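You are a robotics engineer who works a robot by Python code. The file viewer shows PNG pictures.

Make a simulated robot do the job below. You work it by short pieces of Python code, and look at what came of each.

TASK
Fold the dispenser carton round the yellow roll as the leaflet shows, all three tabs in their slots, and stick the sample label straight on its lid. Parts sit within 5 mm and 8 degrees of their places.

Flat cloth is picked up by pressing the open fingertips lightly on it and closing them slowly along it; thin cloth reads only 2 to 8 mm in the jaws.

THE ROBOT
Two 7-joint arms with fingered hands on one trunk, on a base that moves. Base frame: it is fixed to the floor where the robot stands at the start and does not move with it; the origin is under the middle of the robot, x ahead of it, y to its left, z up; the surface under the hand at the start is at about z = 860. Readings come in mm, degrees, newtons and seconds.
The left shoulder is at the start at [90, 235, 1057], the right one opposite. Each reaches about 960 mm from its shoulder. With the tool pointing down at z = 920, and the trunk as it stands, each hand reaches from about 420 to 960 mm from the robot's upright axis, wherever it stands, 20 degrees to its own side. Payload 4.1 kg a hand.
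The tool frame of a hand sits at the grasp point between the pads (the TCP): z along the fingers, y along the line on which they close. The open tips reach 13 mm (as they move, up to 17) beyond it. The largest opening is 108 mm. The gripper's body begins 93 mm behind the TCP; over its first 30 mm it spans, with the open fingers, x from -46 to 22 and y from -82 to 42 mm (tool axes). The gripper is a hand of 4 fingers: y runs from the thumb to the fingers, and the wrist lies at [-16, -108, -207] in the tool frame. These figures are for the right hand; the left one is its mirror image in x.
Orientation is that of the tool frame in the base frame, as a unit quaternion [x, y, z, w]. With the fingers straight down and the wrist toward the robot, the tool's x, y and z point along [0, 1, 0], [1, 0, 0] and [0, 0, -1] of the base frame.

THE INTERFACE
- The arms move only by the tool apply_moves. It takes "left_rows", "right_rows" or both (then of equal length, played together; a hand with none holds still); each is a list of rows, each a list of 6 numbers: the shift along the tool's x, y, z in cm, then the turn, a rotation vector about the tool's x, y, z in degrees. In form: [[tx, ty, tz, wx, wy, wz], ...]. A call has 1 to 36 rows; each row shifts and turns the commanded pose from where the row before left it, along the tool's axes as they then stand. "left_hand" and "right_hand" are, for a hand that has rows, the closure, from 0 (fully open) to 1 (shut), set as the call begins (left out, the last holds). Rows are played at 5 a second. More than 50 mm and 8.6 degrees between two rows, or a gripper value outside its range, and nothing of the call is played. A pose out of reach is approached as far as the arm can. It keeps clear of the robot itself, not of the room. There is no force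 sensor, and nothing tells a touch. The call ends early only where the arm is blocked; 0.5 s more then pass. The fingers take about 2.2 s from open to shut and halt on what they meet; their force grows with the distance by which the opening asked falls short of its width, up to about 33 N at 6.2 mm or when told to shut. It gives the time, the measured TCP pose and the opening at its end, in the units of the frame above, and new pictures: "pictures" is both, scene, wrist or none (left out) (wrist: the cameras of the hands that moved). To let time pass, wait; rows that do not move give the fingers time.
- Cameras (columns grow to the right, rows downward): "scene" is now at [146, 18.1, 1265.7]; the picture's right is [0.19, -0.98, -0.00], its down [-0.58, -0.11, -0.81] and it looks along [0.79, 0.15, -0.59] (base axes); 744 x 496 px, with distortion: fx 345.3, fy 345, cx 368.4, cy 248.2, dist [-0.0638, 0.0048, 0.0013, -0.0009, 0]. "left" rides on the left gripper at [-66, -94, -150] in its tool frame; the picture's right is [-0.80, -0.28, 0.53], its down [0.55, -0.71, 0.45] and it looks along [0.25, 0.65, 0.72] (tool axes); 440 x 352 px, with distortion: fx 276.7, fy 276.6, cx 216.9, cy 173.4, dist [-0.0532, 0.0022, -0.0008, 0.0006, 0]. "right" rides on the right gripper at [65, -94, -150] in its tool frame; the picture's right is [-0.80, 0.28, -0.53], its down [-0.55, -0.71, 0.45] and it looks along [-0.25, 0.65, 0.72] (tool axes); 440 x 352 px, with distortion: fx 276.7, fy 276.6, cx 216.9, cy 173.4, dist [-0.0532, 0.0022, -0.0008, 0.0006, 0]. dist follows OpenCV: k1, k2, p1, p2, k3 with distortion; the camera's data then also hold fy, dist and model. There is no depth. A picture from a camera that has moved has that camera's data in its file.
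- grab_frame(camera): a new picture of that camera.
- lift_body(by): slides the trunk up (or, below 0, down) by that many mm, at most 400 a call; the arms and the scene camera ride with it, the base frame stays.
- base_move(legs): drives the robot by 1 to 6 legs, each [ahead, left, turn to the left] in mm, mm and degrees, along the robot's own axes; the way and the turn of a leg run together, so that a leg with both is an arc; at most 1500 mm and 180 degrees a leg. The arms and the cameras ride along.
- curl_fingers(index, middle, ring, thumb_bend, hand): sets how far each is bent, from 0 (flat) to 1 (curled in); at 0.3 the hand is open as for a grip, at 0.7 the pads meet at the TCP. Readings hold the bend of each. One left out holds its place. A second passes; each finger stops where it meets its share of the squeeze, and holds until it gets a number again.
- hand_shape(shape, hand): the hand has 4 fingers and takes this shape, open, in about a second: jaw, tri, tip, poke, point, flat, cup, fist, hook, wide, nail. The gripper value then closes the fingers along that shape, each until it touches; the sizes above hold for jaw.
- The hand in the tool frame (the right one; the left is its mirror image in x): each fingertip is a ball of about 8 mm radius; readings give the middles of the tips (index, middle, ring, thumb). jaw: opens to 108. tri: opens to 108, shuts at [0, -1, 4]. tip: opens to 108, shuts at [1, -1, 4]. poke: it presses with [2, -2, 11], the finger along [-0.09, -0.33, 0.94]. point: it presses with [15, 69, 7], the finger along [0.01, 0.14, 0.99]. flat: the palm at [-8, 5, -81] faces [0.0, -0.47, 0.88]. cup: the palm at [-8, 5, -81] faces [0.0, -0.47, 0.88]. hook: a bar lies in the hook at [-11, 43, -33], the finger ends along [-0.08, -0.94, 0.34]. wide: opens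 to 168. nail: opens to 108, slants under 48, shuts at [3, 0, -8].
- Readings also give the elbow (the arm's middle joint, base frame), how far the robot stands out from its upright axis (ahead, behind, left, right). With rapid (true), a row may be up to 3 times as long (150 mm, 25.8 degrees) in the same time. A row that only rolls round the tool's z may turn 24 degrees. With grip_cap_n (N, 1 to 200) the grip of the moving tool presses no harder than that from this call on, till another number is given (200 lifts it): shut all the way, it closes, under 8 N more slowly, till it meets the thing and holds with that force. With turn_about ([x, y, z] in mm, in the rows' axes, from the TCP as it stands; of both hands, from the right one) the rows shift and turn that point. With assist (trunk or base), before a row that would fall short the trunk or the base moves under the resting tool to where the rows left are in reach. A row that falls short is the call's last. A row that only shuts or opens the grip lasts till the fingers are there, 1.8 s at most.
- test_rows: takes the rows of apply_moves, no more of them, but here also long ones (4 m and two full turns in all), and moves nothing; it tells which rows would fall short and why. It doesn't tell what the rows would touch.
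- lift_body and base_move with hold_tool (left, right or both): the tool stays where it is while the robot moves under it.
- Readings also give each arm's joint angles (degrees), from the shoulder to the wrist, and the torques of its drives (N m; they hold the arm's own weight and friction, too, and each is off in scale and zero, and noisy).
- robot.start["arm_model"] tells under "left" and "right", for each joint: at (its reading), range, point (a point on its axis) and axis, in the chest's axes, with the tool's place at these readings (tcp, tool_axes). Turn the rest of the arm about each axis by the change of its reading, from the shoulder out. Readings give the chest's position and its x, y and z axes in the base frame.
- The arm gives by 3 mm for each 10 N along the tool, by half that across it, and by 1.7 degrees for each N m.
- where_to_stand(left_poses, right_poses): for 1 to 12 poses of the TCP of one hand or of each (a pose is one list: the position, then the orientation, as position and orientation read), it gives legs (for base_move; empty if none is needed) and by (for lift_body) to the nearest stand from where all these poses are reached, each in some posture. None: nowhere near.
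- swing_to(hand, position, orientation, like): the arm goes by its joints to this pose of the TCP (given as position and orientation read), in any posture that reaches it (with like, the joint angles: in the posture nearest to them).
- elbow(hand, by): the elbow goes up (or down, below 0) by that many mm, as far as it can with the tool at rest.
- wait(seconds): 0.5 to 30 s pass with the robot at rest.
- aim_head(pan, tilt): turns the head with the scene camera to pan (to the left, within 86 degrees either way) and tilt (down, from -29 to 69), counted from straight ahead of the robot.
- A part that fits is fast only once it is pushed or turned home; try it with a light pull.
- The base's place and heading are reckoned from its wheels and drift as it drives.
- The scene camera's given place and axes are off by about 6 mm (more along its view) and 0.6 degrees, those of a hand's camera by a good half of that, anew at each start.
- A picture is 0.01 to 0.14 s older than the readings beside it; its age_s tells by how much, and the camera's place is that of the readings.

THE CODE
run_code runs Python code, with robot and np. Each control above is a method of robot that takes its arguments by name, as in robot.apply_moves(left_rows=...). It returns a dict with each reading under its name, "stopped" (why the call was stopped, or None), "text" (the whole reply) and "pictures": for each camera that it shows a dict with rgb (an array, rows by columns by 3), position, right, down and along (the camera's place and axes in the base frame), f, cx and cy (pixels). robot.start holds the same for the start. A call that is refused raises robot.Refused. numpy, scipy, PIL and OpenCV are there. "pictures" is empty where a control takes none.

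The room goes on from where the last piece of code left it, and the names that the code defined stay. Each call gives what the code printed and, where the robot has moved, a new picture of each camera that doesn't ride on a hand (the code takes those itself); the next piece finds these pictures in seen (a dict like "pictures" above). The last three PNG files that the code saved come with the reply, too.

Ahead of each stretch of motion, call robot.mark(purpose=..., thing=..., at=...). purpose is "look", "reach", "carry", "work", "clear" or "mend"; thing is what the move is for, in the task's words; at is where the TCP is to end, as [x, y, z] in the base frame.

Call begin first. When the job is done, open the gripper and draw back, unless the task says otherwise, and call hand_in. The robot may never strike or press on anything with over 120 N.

Request:
begin()

```text
The code runs in /workdir/runs/start0.
time_s: 0.0
left_position: [593.6, 315.2, 1108.3]
left_orientation: [0.707, 0.707, -0.001, -0.001]
left_opening: 107.6
left_shape: jaw
left_bend: [0.3, 0.3, 0.3, 0.3]
left_fingertips: [[-8.7, 60.9, 3.0], [10.0, 62.0, 4.5], [28.2, 62.1, 0.2], [6.7, -60.0, 1.9]]
left_joint angles: [68.7, 68.9, -21.1, 118.4, 76.9, -107.9, 54.5]
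left_joint torques: [19.05, 8.49, 7.56, -1.29, -1.31, 0.24, -0.1]
left_elbow: [332.5, 532.9, 1083.5]
right_position: [635.6, -156.2, 1107.8]
right_orientation: [0.708, 0.707, 0.0, 0.0]
right_opening: 108.0
right_shape: jaw
right_bend: [0.3, 0.3, 0.3, 0.3]
right_fingertips: [[8.8, 61.4, 3.8], [-9.6, 61.5, 3.8], [-27.8, 62.0, 0.6], [-7.0, -60.4, 2.1]]
right_joint angles: [93.1, 57.9, -46.7, 90.6, -105.9, 98.5, -131.3]
right_joint torques: [21.93, 7.49, 9.11, -1.77, 0.05, -0.58, -0.04]
right_elbow: [395.3, -442.1, 1169.9]
trunk travel left (down, up): [-550.0, 390.0]
robot x, y, heading: [3.5, -2.6, -0.0]
stands out: [718.0, 289.0, 617.0, 524.0]
chest position: [4.0, 0.8, 1043.3]
chest axes: [[1.0, 0.0, -0.0043], [0.0, 1.0, -0.0005], [0.0043, 0.0005, 1.0]]
head pan, tilt: [10.9, 35.9]
at 0 s; pictures: scene
```

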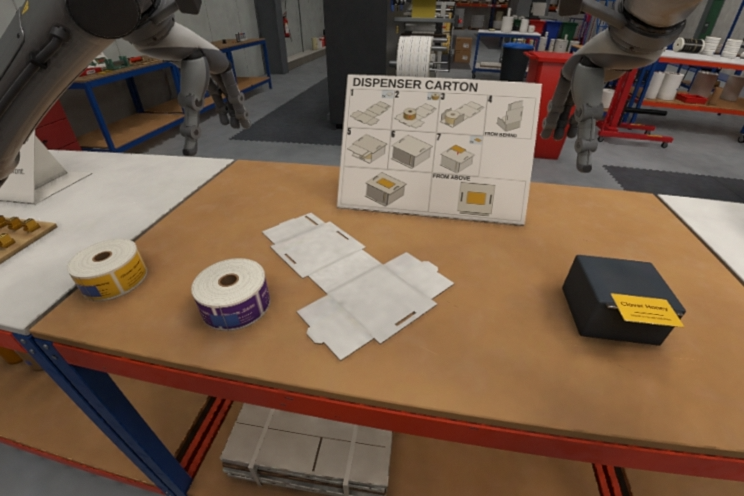

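```python
from PIL import Image
import cv2
print(robot.start.keys())
p=robot.grab_frame(camera="scene")
print(p.keys())
pic=p['pictures']['scene']
print({k:v for k,v in pic.items() if k!='rgb'})
im=pic['rgb']
def crop(im,x0,y0,x1,y1,s,name):
    c=cv2.resize(im[y0:y1,x0:x1],None,fx=s,fy=s,interpolation=cv2.INTER_CUBIC)
    Image.fromarray(c).save(name)
crop(im,330,65,550,230,6,'leaf.png')
crop(im,250,195,470,370,6,'blank.png')
l=robot.grab_frame(camera="left")['pictures']['left']; r=robot.grab_frame(camera="right")['pictures']['right']
Image.fromarray(cv2.resize(np.hstack([l['rgb'],r['rgb']]),None,fx=2,fy=2,interpolation=cv2.INTER_CUBIC)).save('hands.png')
print(robot.start['arm_model'])
```

```text
dict_keys(['stopped', 'text', 'time_s', 'left_position', 'left_orientation', 'left_opening', 'left_shape', 'left_bend', 'left_fingertips', 'left_joint angles', 'left_joint torques', 'left_elbow', 'right_position', 'right_orientation', 'right_opening', 'right_shape', 'right_bend', 'right_fingertips', 'right_joint angles', 'right_joint torques', 'right_elbow', 'trunk travel left (down, up)', 'robot x, y, heading', 'stands out', 'chest position', 'chest axes', 'head pan, tilt', 'pictures', 'arm_model'])
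dict_keys(['stopped', 'text', 'taken', 'pictures'])
{'position': array([ 146. ,   18.1, 1265.7]), 'right': array([ 1.888e-01, -9.820e-01, -3.000e-04]), 'down': array([-0.5797, -0.1112, -0.8072]), 'along': array([ 0.7927,  0.1526, -0.5903]), 'f': 345.3, 'cx': 368.4, 'cy': 248.2, 'fy': 345.0, 'dist': array([-0.0638,  0.0048,  0.0013, -0.0009,  0.    ]), 'model': 'radial', 'age_s': 0.038}
{'left': {'at': [68.74, 68.85, -21.11, 118.35, 76.88, -107.92, 54.53], 'range': [[-66.0, 170.0], [-23.0, 147.0], [-147.0, 147.0], [2.0, 144.0], [-164.0, 164.0], [-115.0, 115.0], [-172.0, 172.0]], 'point': [[65.5, 165.1, 0.7], [85.7, 234.6, 14.0], [152.1, 328.3, 16.3], [325.9, 533.1, 42.7], [377.6, 467.2, 114.5], [476.4, 331.1, 276.8], [509.8, 331.2, 233.1]], 'axis': [[0.0013, -0.9552, -0.296], [0.3588, -0.2759, 0.8917], [-0.578, -0.8158, -0.0199], [0.5545, -0.3748, -0.743], [-0.2524, 0.775, -0.5794], [-0.6464, -0.5806, -0.495], [-0.6075, -0.0009, 0.7944]], 'slides': [False, False, False, False, False, False, False], 'tcp': [586.1, 315.1, 70.6], 'tool_axes': [[-0.0009, 1.0, 0.0005], [1.0, 0.0009, 0.0071], [0.0071, 0.0005, -1.0]]}, 'right': {'at': [93.07, 57.89, -46.72, 90.55, -105.92, 98.54, -131.3], 'range': [[-66.0, 170.0], [-23.0, 147.0], [-147.0, 147.0], [2.0, 144.0], [-164.0, 164.0], [-115.0, 115.0], [-172.0, 172.0]], 'point': [[65.5, -166.2, 0.5], [87.2, -233.0, 22.4], [174.0, -303.2, 49.4], [390.4, -443.8, 128.5], [459.5, -384.4, 190.5], [516.7, -174.6, 276.4], [550.1, -174.6, 232.7]], 'axis': [[-0.0013, -0.9555, 0.295], [0.0576, -0.2946, -0.9539], [0.7561, -0.6111, 0.2344], [-0.4889, -0.2892, 0.823], [0.4278, 0.7427, 0.5151], [-0.597, 0.6601, -0.4559], [0.6076, 0.0009, -0.7943]], 'slides': [False, False, False, False, False, False, False], 'tcp': [626.4, -158.2, 70.2], 'tool_axes':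 [[-0.0005, 1.0, 0.0008], [1.0, 0.0005, 0.0072], [0.0072, 0.0008, -1.0]]}}
at 0 s; pictures: leaf.png, blank.png, hands.png
```

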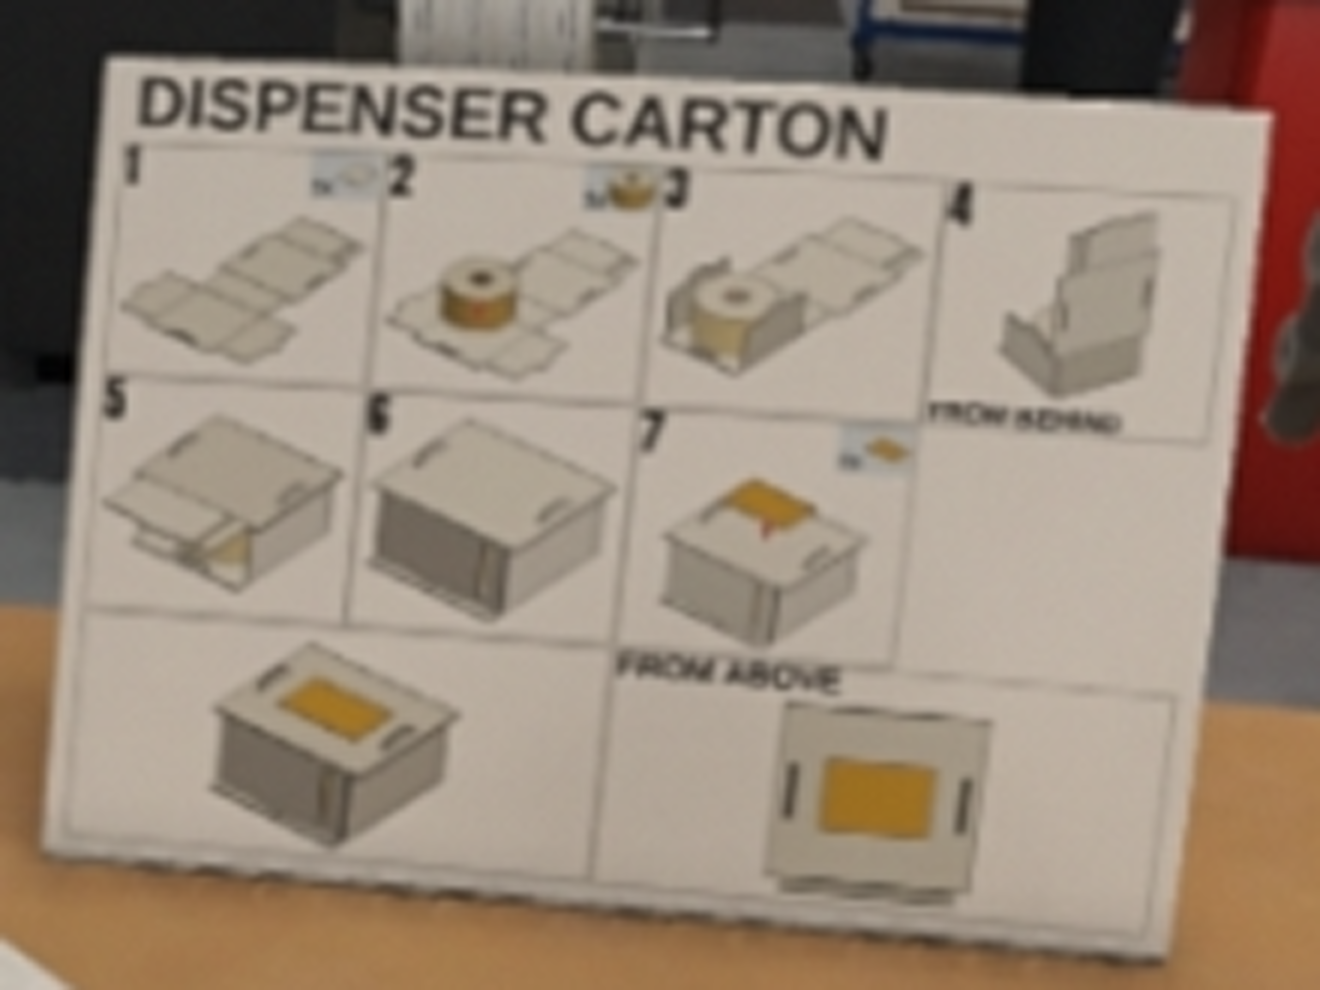

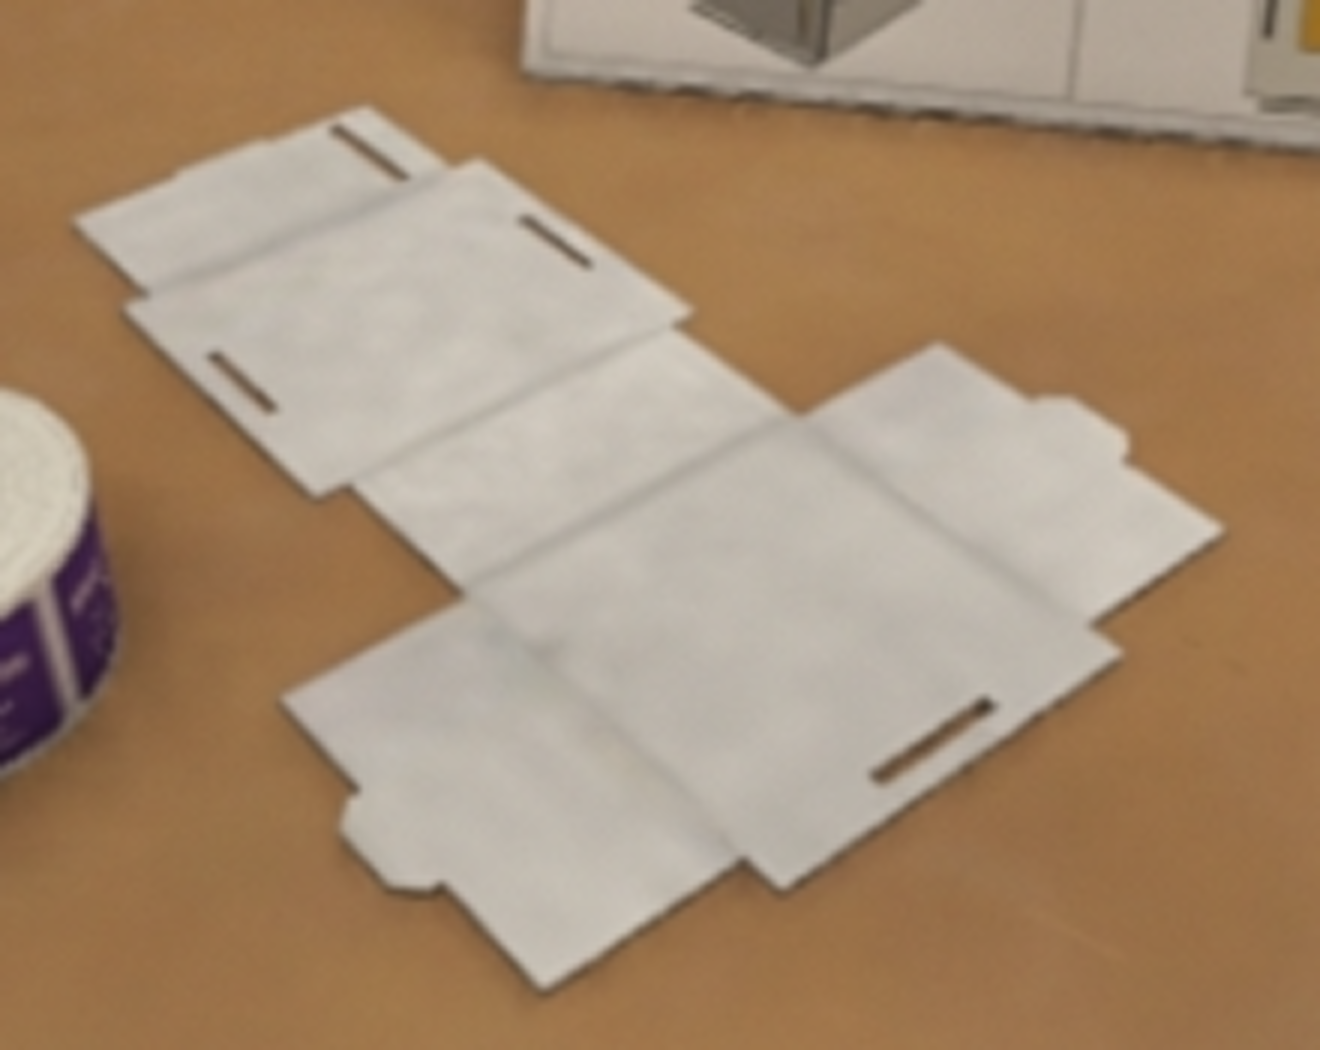

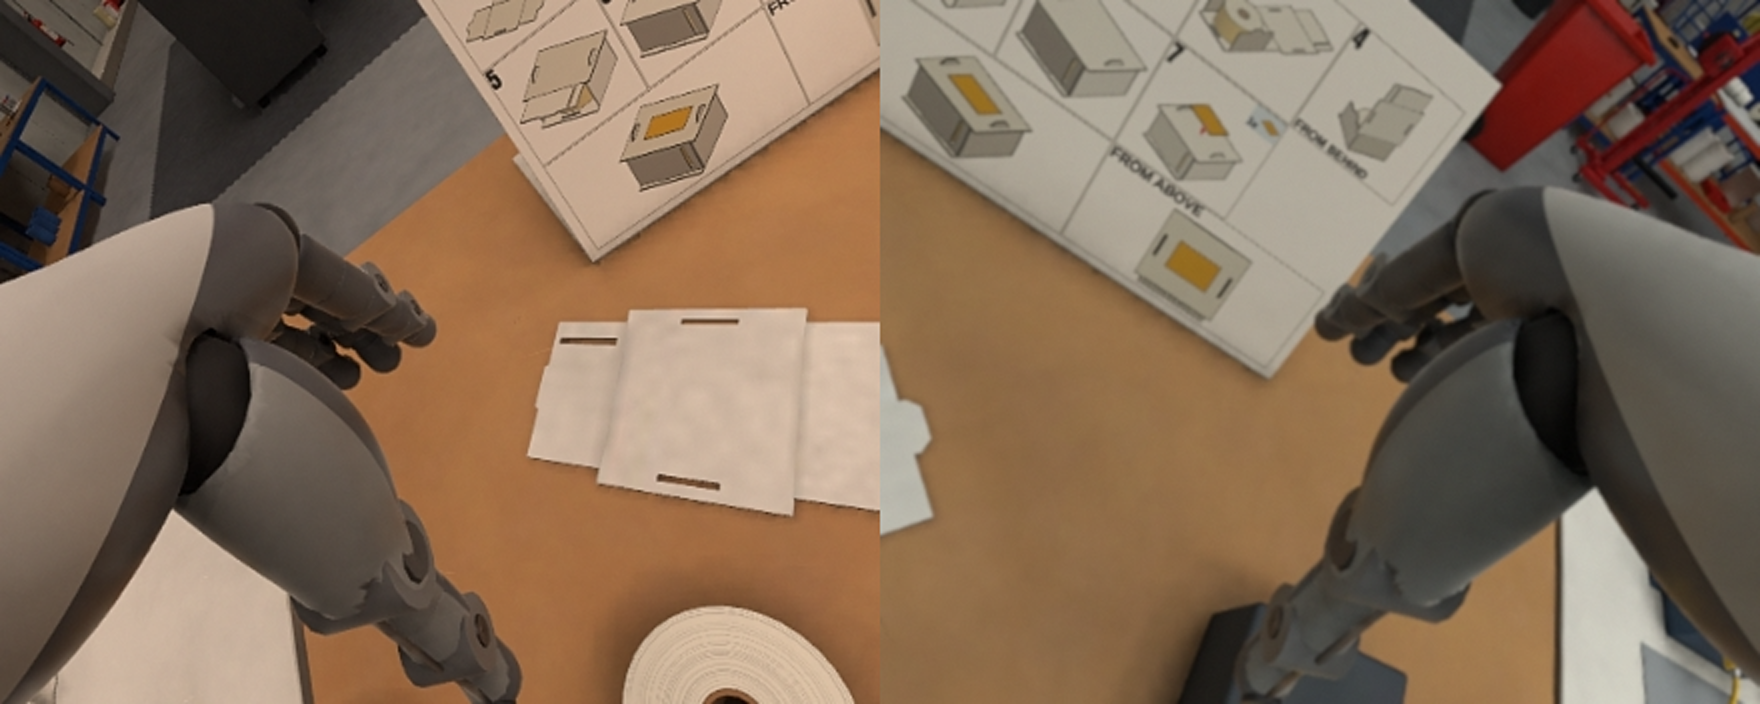

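```python
import numpy as np
from scipy.spatial.transform import Rotation as R
def grab(cam,n=1):
    ps=[robot.grab_frame(camera=cam)['pictures'][cam] for _ in range(n)]
    p=dict(ps[-1]); p['rgb']=np.mean([q['rgb'].astype(float) for q in ps],0).round().astype(np.uint8)
    return p
def KD(p):
    return np.array([[p['f'],0,p['cx']],[0,p['fy'],p['cy']],[0,0,1.]]),np.array(p['dist'],float)
def ray(p,uv):
    K,D=KD(p)
    n=cv2.undistortPointsIter(np.array(uv,float).reshape(-1,1,2),K,D,None,None,(cv2.TERM_CRITERIA_COUNT|cv2.TERM_CRITERIA_EPS,50,1e-9)).reshape(-1,2)
    d=n[:,:1]*np.array(p['right'])+n[:,1:]*np.array(p['down'])+np.array(p['along'])
    return d/np.linalg.norm(d,axis=1,keepdims=True)
def onz(p,uv,z):
    d=ray(p,uv); o=np.array(p['position']); t=(z-o[2])/d[:,2]
    return o+t[:,None]*d
def proj(p,P):
    P=np.array(P,float).reshape(-1,3)-np.array(p['position'])
    c=np.stack([P@np.array(p['right']),P@np.array(p['down']),P@np.array(p['along'])],1)
    K,D=KD(p)
    return cv2.projectPoints(c,np.zeros(3),np.zeros(3),K,D)[0].reshape(-1,2)
def tri(obs):
    A=np.zeros((3,3));b=np.zeros(3)
    for p,uv in obs:
        d=ray(p,uv)[0];M=np.eye(3)-np.outer(d,d);A+=M;b+=M@np.array(p['position'])
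    X=np.linalg.solve(A,b)
    return X,[np.linalg.norm(np.cross(X-np.array(p['position']),ray(p,uv)[0])).round(1) for p,uv in obs]
def ortho(p,x0,x1,y0,y1,z,s=3,grid=50):
    # picture: up = +x, left = +y
    xs=x1-(np.arange(int((x1-x0)*s))+.5)/s; ys=y1-(np.arange(int((y1-y0)*s))+.5)/s
    X,Y=np.meshgrid(xs,ys,indexing='ij')
    P=np.stack([X,Y,np.full_like(X,z)],-1).reshape(-1,3)
    uv=proj(p,P).reshape(len(xs),len(ys),2).astype(np.float32)
    o=cv2.remap(p['rgb'],uv[...,0],uv[...,1],cv2.INTER_CUBIC)
    if grid:
        for x in np.arange(np.ceil(x0/grid)*grid,x1,grid):
            r=int((x1-x)*s); o[r,::4]=(0,0,255); cv2.putText(o,str(int(x)),(2,r-2),0,0.45,(0,0,255),1)
        for y in np.arange(np.ceil(y0/grid)*grid,y1,grid):
            c=min(int((y1-y)*s),o.shape[1]-1); o[::4,c]=(0,0,255); cv2.putText(o,str(int(y)),(c+2,12),0,0.45,(0,0,255),1)
    return o
def save(a,n): Image.fromarray(a).save(n)
S0=grab('scene',8); L0=grab('left',8); R0=grab('right',8)
save(ortho(S0,350,1000,-400,600,860,s=1.6),'o1.png')
crop(L0['rgb'],200,0,440,280,5,'l.png')
crop(R0['rgb'],0,0,320,200,5,'r.png')
```

```text
Traceback (most recent call last):
  File "code2", line 44, in <module>
    save(ortho(S0,350,1000,-400,600,860,s=1.6),'o1.png')
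         ~~~~~^^^^^^^^^^^^^^^^^^^^^^^^^^^^^^^^
  File "code2", line 38, in ortho
    r=int((x1-x)*s); o[r,::4]=(0,0,255); cv2.putText(o,str(int(x)),(2,r-2),0,0.45,(0,0,255),1)
                     ~^^^^^^^
IndexError: index 1040 is out of bounds for axis 0 with size 1040
at 0 s; pictures: none, as the robot has not moved
```

```python
def ortho(p,x0,x1,y0,y1,z,s=3,grid=50):
    xs=x1-(np.arange(int((x1-x0)*s))+.5)/s; ys=y1-(np.arange(int((y1-y0)*s))+.5)/s
    X,Y=np.meshgrid(xs,ys,indexing='ij')
    P=np.stack([X,Y,np.full_like(X,z)],-1).reshape(-1,3)
    uv=proj(p,P).reshape(len(xs),len(ys),2).astype(np.float32)
    o=cv2.remap(p['rgb'],uv[...,0],uv[...,1],cv2.INTER_CUBIC)
    if grid:
        for x in np.arange(np.ceil(x0/grid)*grid,x1,grid):
            r=min(int((x1-x)*s),o.shape[0]-1); o[r,::4]=(0,0,255); cv2.putText(o,str(int(x)),(2,r-2),0,0.45,(0,0,255),1)
        for y in np.arange(np.ceil(y0/grid)*grid,y1,grid):
            c=min(int((y1-y)*s),o.shape[1]-1); o[::4,c]=(0,0,255); cv2.putText(o,str(int(y)),(c+2,12),0,0.45,(0,0,255),1)
    return o
save(ortho(S0,350,1000,-400,600,860,s=1.6),'o1.png')
crop(L0['rgb'],200,0,440,280,5,'l.png')
crop(R0['rgb'],0,0,320,200,5,'r.png')
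```

```text
at 0 s; pictures: o1.png, l.png, r.png
```

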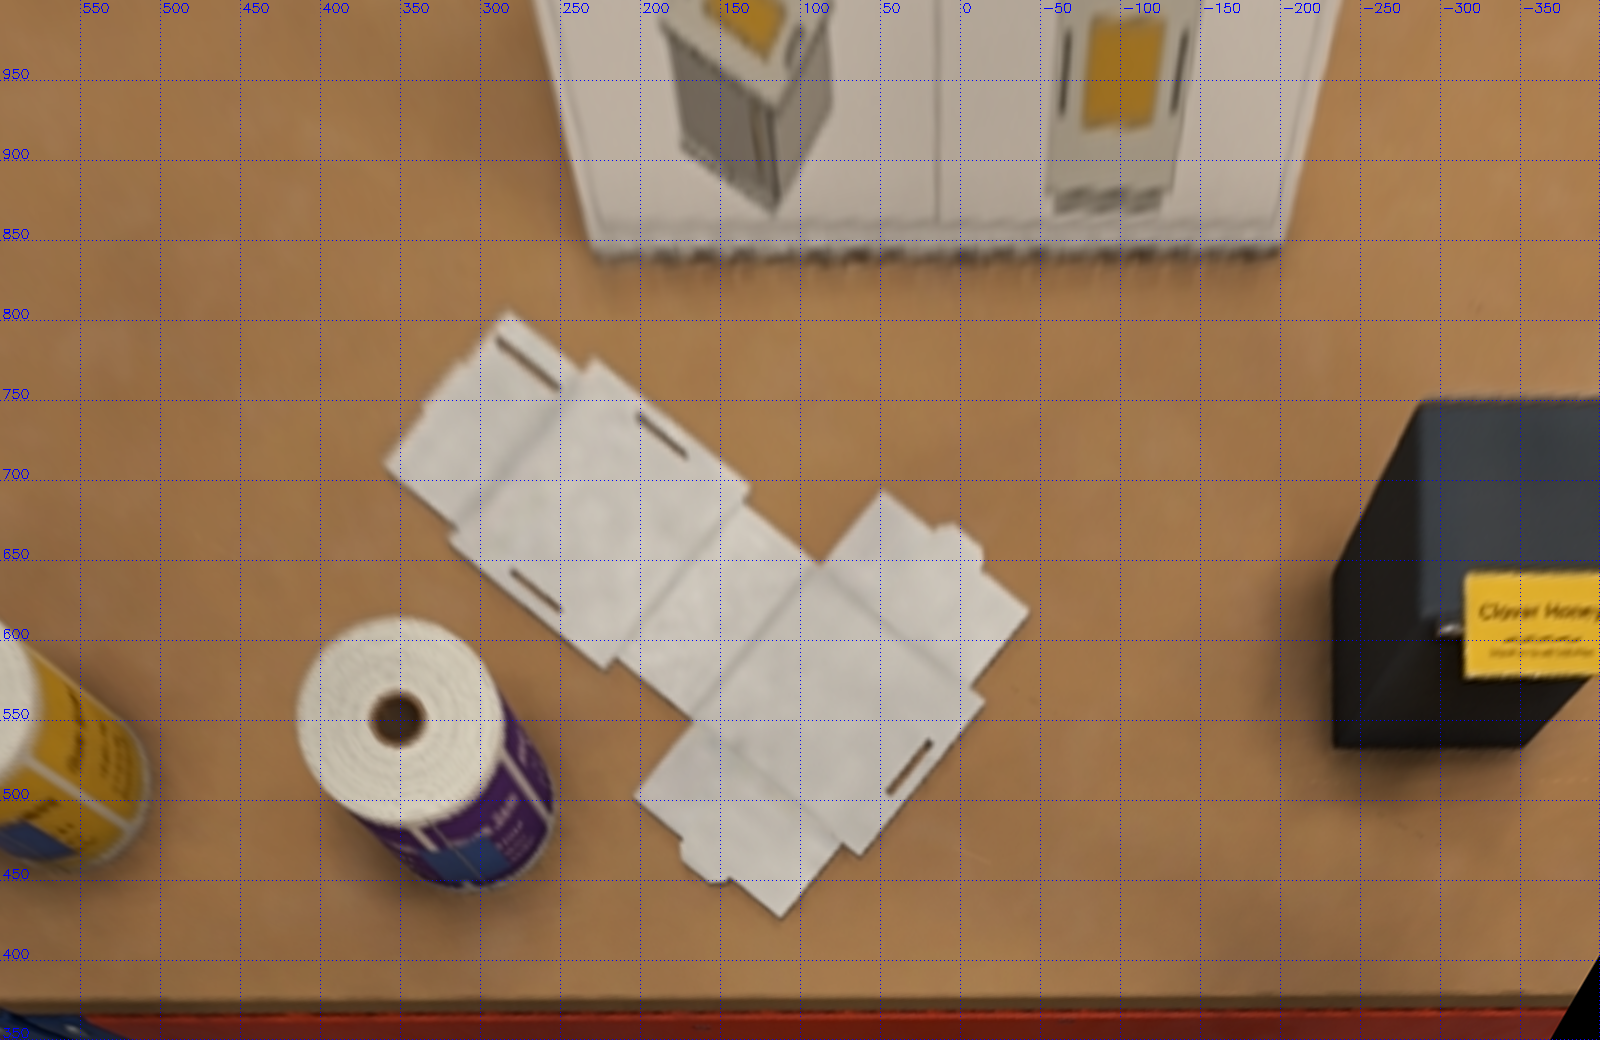

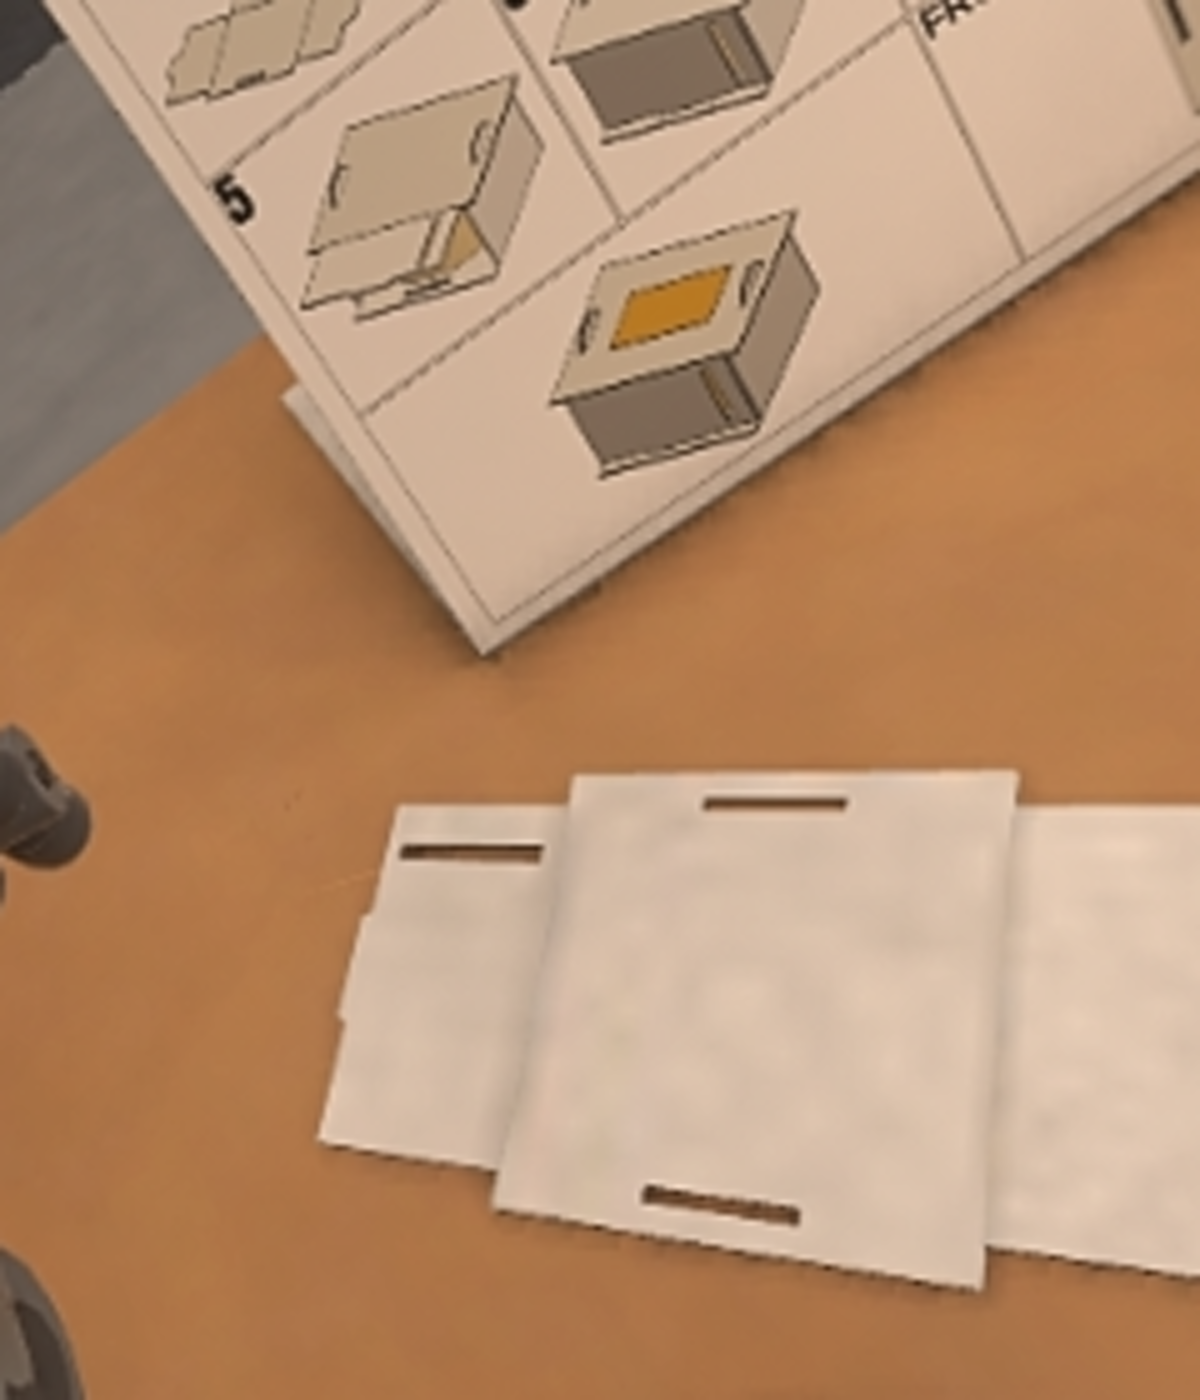

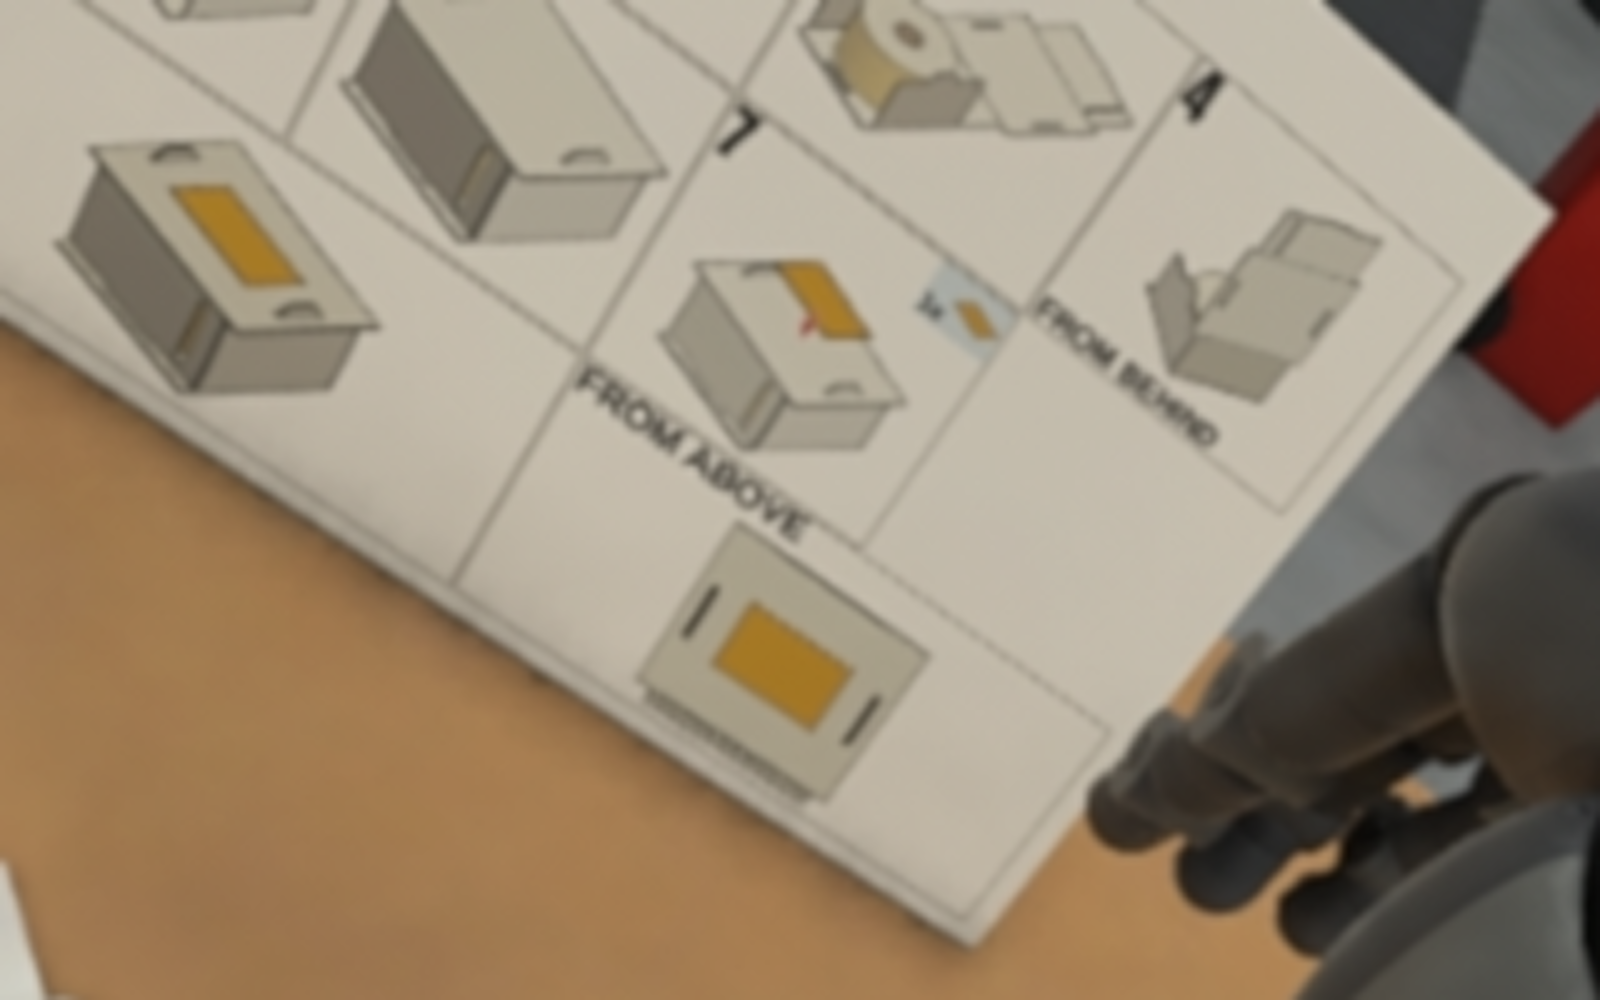

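```python
def px(X,Y,x0,y0,s): return (x0+(X+.5)/s-.5,y0+(Y+.5)/s-.5)
sc=lambda X,Y:px(X,Y,250,195,6); lc=lambda X,Y:px(X,Y,200,0,5)
pairs={'ffL':((72,220),(319,1138)),'ffR':((368,105),(398,806)),'lidFL':((123,310),(493,1208)),'lidFR':((480,158),(574,775)),'lidBR':((694,313),(1018,771)),'lidBL':((317,498),(982,1288)),'leaf':((522,72),(484,655))}
for k,(a,b) in pairs.items():
    X,e=tri([(S0,sc(*a)),(L0,lc(*b))]); print(k,X.round(1),e, onz(S0,sc(*a),861)[0].round(1),onz(L0,lc(*b),861)[0].round(1))
pts={'bwL':(466,596),'bwR':(798,416),'sLb':(280,700),'sLf':(543,992),'sLh':(745,860),'bFL':(783,890),'bFR':(1123,653),'sRh':(1095,625),'sRb':(940,342),'sRf':(1225,530),'slotL':(875,780),'slotR':(993,702),'tL1':(357,792),'tL2':(340,828),'tL3':(390,888),'tL4':(445,884)}
for k,a in pts.items(): print(k,onz(S0,sc(*a),861)[0].round(1))
crop(S0['rgb'],50,215,290,345,6,'rolls.png')
crop(S0['rgb'],545,240,700,360,8,'disp.png')
crop(S0['rgb'],330,65,550,230,7,'leaf.png')
```

```text
ffL [702.6 351.7 866.2] [np.float64(4.1), np.float64(4.1)] [707.  359.1 861. ] [707.8 349.7 861. ]
ffR [793.9 274.1 869.1] [np.float64(2.6), np.float64(2.6)] [804.1 280.8 861. ] [802.1 272.6 861. ]
lidFL [656.1 313.  864.8] [np.float64(3.0), np.float64(3.0)] [658.9 318.1 861. ] [659.4 311.2 861. ]
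lidFR [765.2 221.6 869. ] [np.float64(2.7), np.float64(2.7)] [774.5 227.2 861. ] [772.8 218.8 861. ]
lidBR [687.8 126.6 867.1] [np.float64(2.6), np.float64(2.6)] [693.1 129.8 861. ] [692.6 122.4 861. ]
lidBL [578.4 217.6 864.6] [np.float64(2.8), np.float64(2.8)] [580.2 221.4 861. ] [580.7 215.  861. ]
leaf [825.1 221.5 872.3] [np.float64(3.2), np.float64(3.2)] [840.3 228.9 861. ] [837.5 218.1 861. ]
bwL [548.3 166.1 861. ]
bwR [645.5  87.3 861. ]
sLb [500.5 203.5 861. ]
sLf [425.1 111.7 861. ]
sLh [471.6  72.8 861. ]
bFL [464.3  62.2 861. ]
bFR [560.3 -15.9 861. ]
sRh [569.8  -7.9 861. ]
sRb [692.4  47.7 861. ]
sRf [616.4 -43.7 861. ]
slotL [503.   44.8 861. ]
slotR [535.6  17.5 861. ]
tL1 [474.2 173.1 861. ]
tL2 [462.2 173.5 861. ]
tL3 [446.9 155.5 861. ]
tL4 [450.6 142.8 861. ]
at 0 s; pictures: rolls.png, disp.png, leaf.png
```

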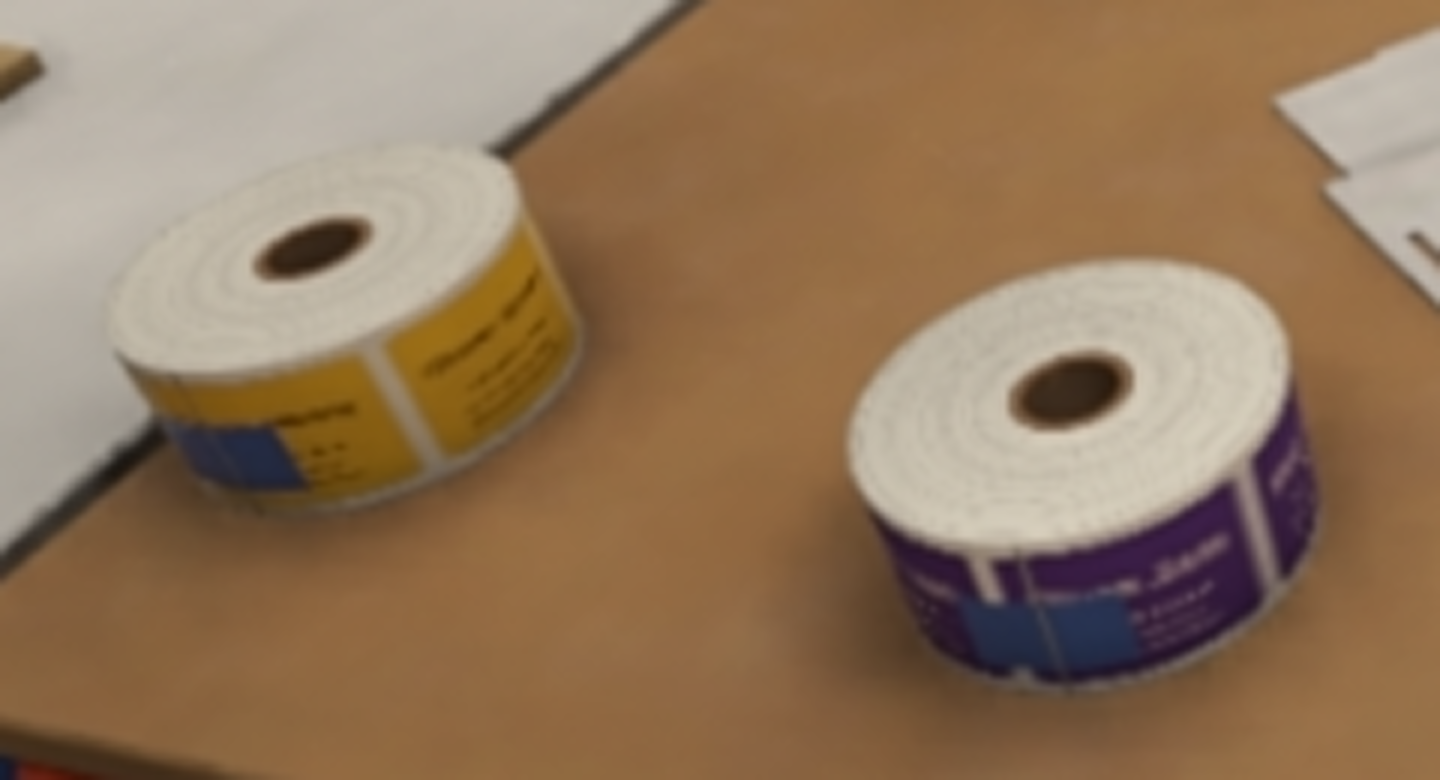

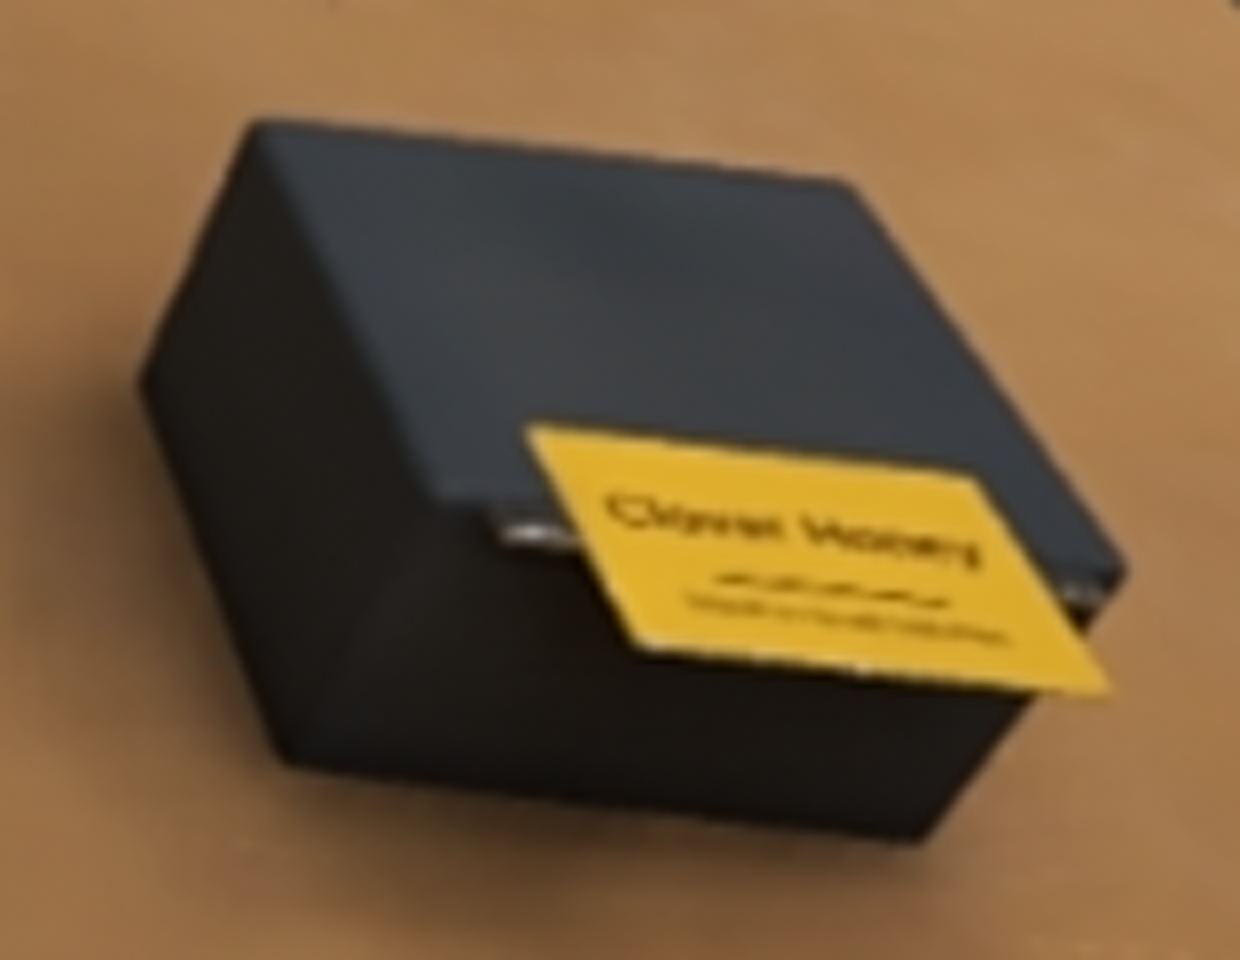

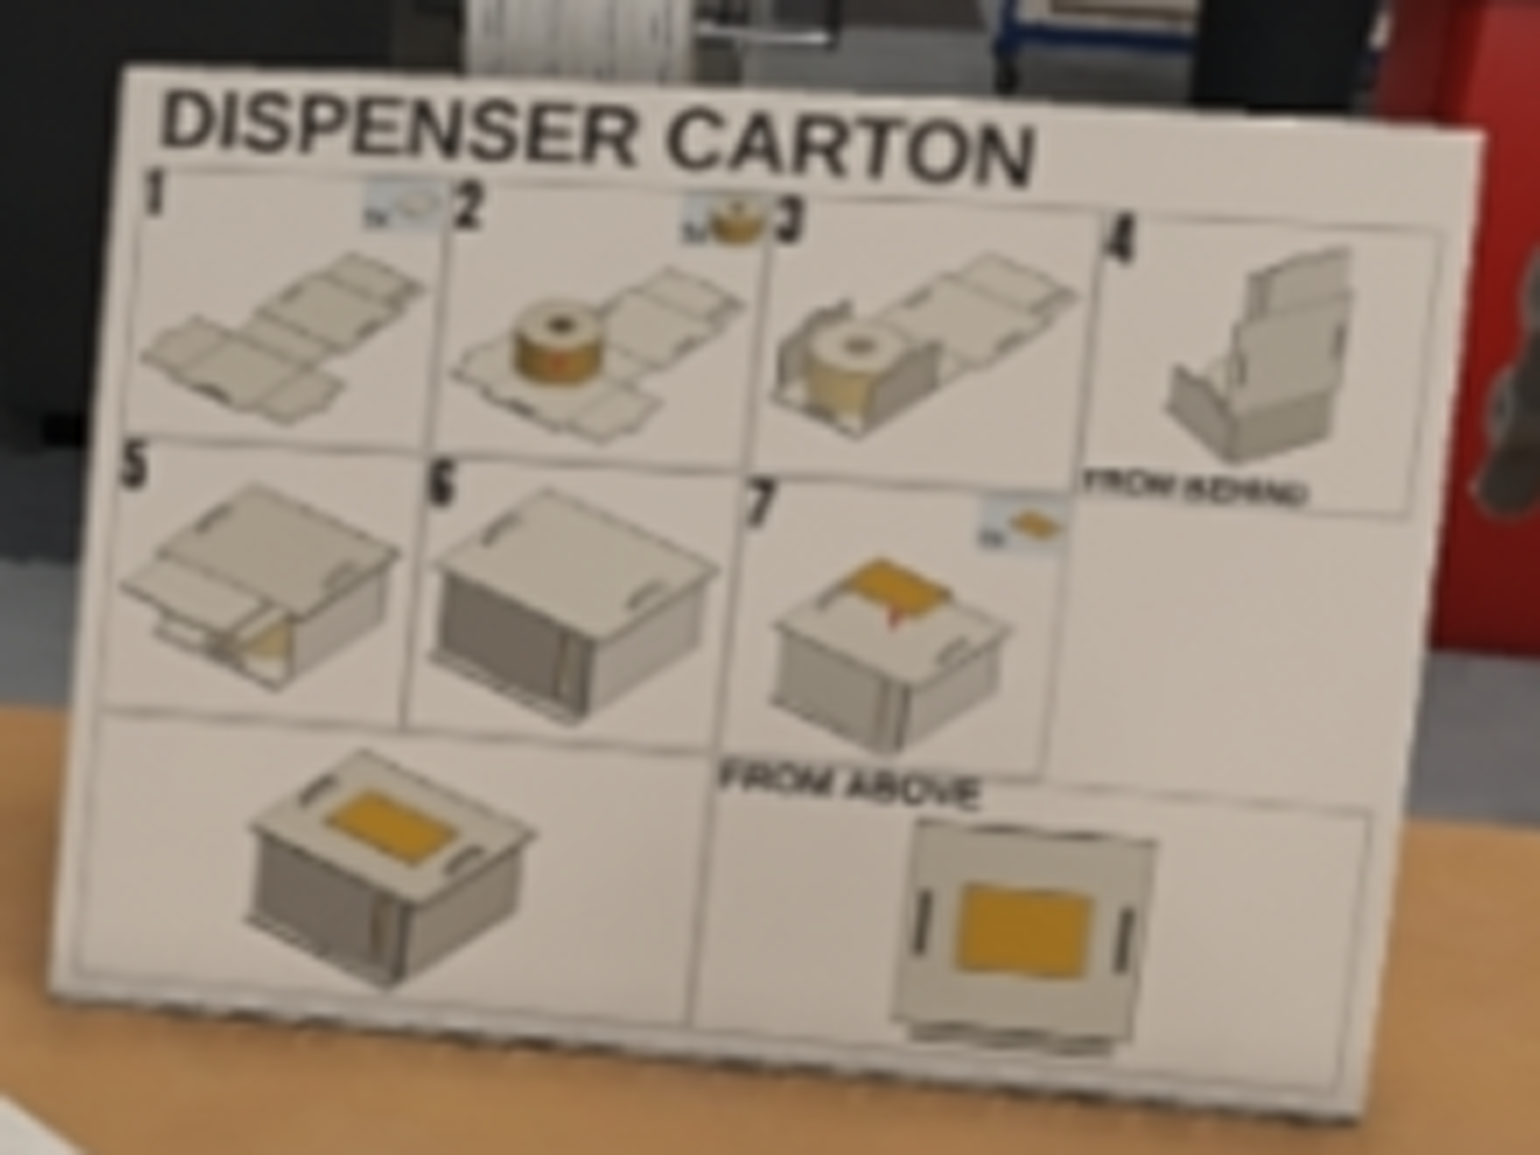

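```python
from scipy.optimize import least_squares
rc=lambda X,Y:px(X,Y,50,215,6)
def fitroll(top,bot,p=S0,z0=860):
    def f(q):
        cx,cy,r,h=q
        a=onz(p,top,z0+h);b=onz(p,bot,z0)
        return np.r_[np.hypot(a[:,0]-cx,a[:,1]-cy)-r,np.hypot(b[:,0]-cx,b[:,1]-cy)-r]
    c=onz(p,top,z0+50).mean(0)
    s=least_squares(f,[c[0],c[1],55,50]);return s.x.round(1),np.abs(s.fun).max().round(1)
print(fitroll([rc(*a) for a in [(108,320),(135,362),(220,380),(370,340),(470,275),(520,205),(500,160),(430,143),(320,160),(200,213)]],[rc(*a) for a in [(240,508),(310,515),(440,478),(540,412),(582,345)]]))
print(fitroll([rc(*a) for a in [(848,440),(880,510),(1000,555),(1130,530),(1240,460),(1290,365),(1250,290),(1140,258),(1010,283),(900,350)]],[rc(*a) for a in [(960,668),(1070,693),(1200,660),(1290,590),(1322,520)]]))
print(onz(S0,[rc(313,249),rc(1070,390)],912))
st=robot.start
def pose(r,h): return np.array(r[h+'_position'],float),R.from_quat(r[h+'_orientation'])
def tips(r,h):
    p,q=pose(r,h); return p+q.apply(np.array(r[h+'_fingertips']))
def draw(p,P,s,box,rad=None,col=(255,0,0),img=None):
    x0,y0,x1,y1=box
    c=img if img is not None else cv2.resize(p['rgb'][y0:y1,x0:x1],None,fx=s,fy=s,interpolation=cv2.INTER_CUBIC)
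    P=np.array(P,float).reshape(-1,3)
    for X,uv in zip(P,proj(p,P)):
        d=np.linalg.norm(X-p['position'])
        q=(int(round((uv[0]-x0+.5)*s)),int(round((uv[1]-y0+.5)*s)))
        cv2.circle(c,q,2,col,-1)
        if rad: cv2.circle(c,q,int(rad/d*p['f']*s),col,1)
    return c
a=draw(S0,tips(st,'left'),6,(140,20,280,180),8); b=draw(S0,tips(st,'right'),6,(520,20,660,180),8)
save(np.hstack([a,b]),'a.png')
a=draw(L0,tips(st,'left'),4,(100,80,300,352),8); b=draw(R0,tips(st,'right'),4,(140,80,340,352),8)
save(np.hstack([a,b]),'b.png')
```

```text
(array([510.2, 560.4,  55.2,  51.6]), np.float64(1.6))
(array([498.2, 307.7,  56.3,  51.2]), np.float64(1.5))
[[511.06101542 562.94853934 912.        ]
 [498.53705875 308.80310075 912.        ]]
at 0 s; pictures: a.png, b.png
```

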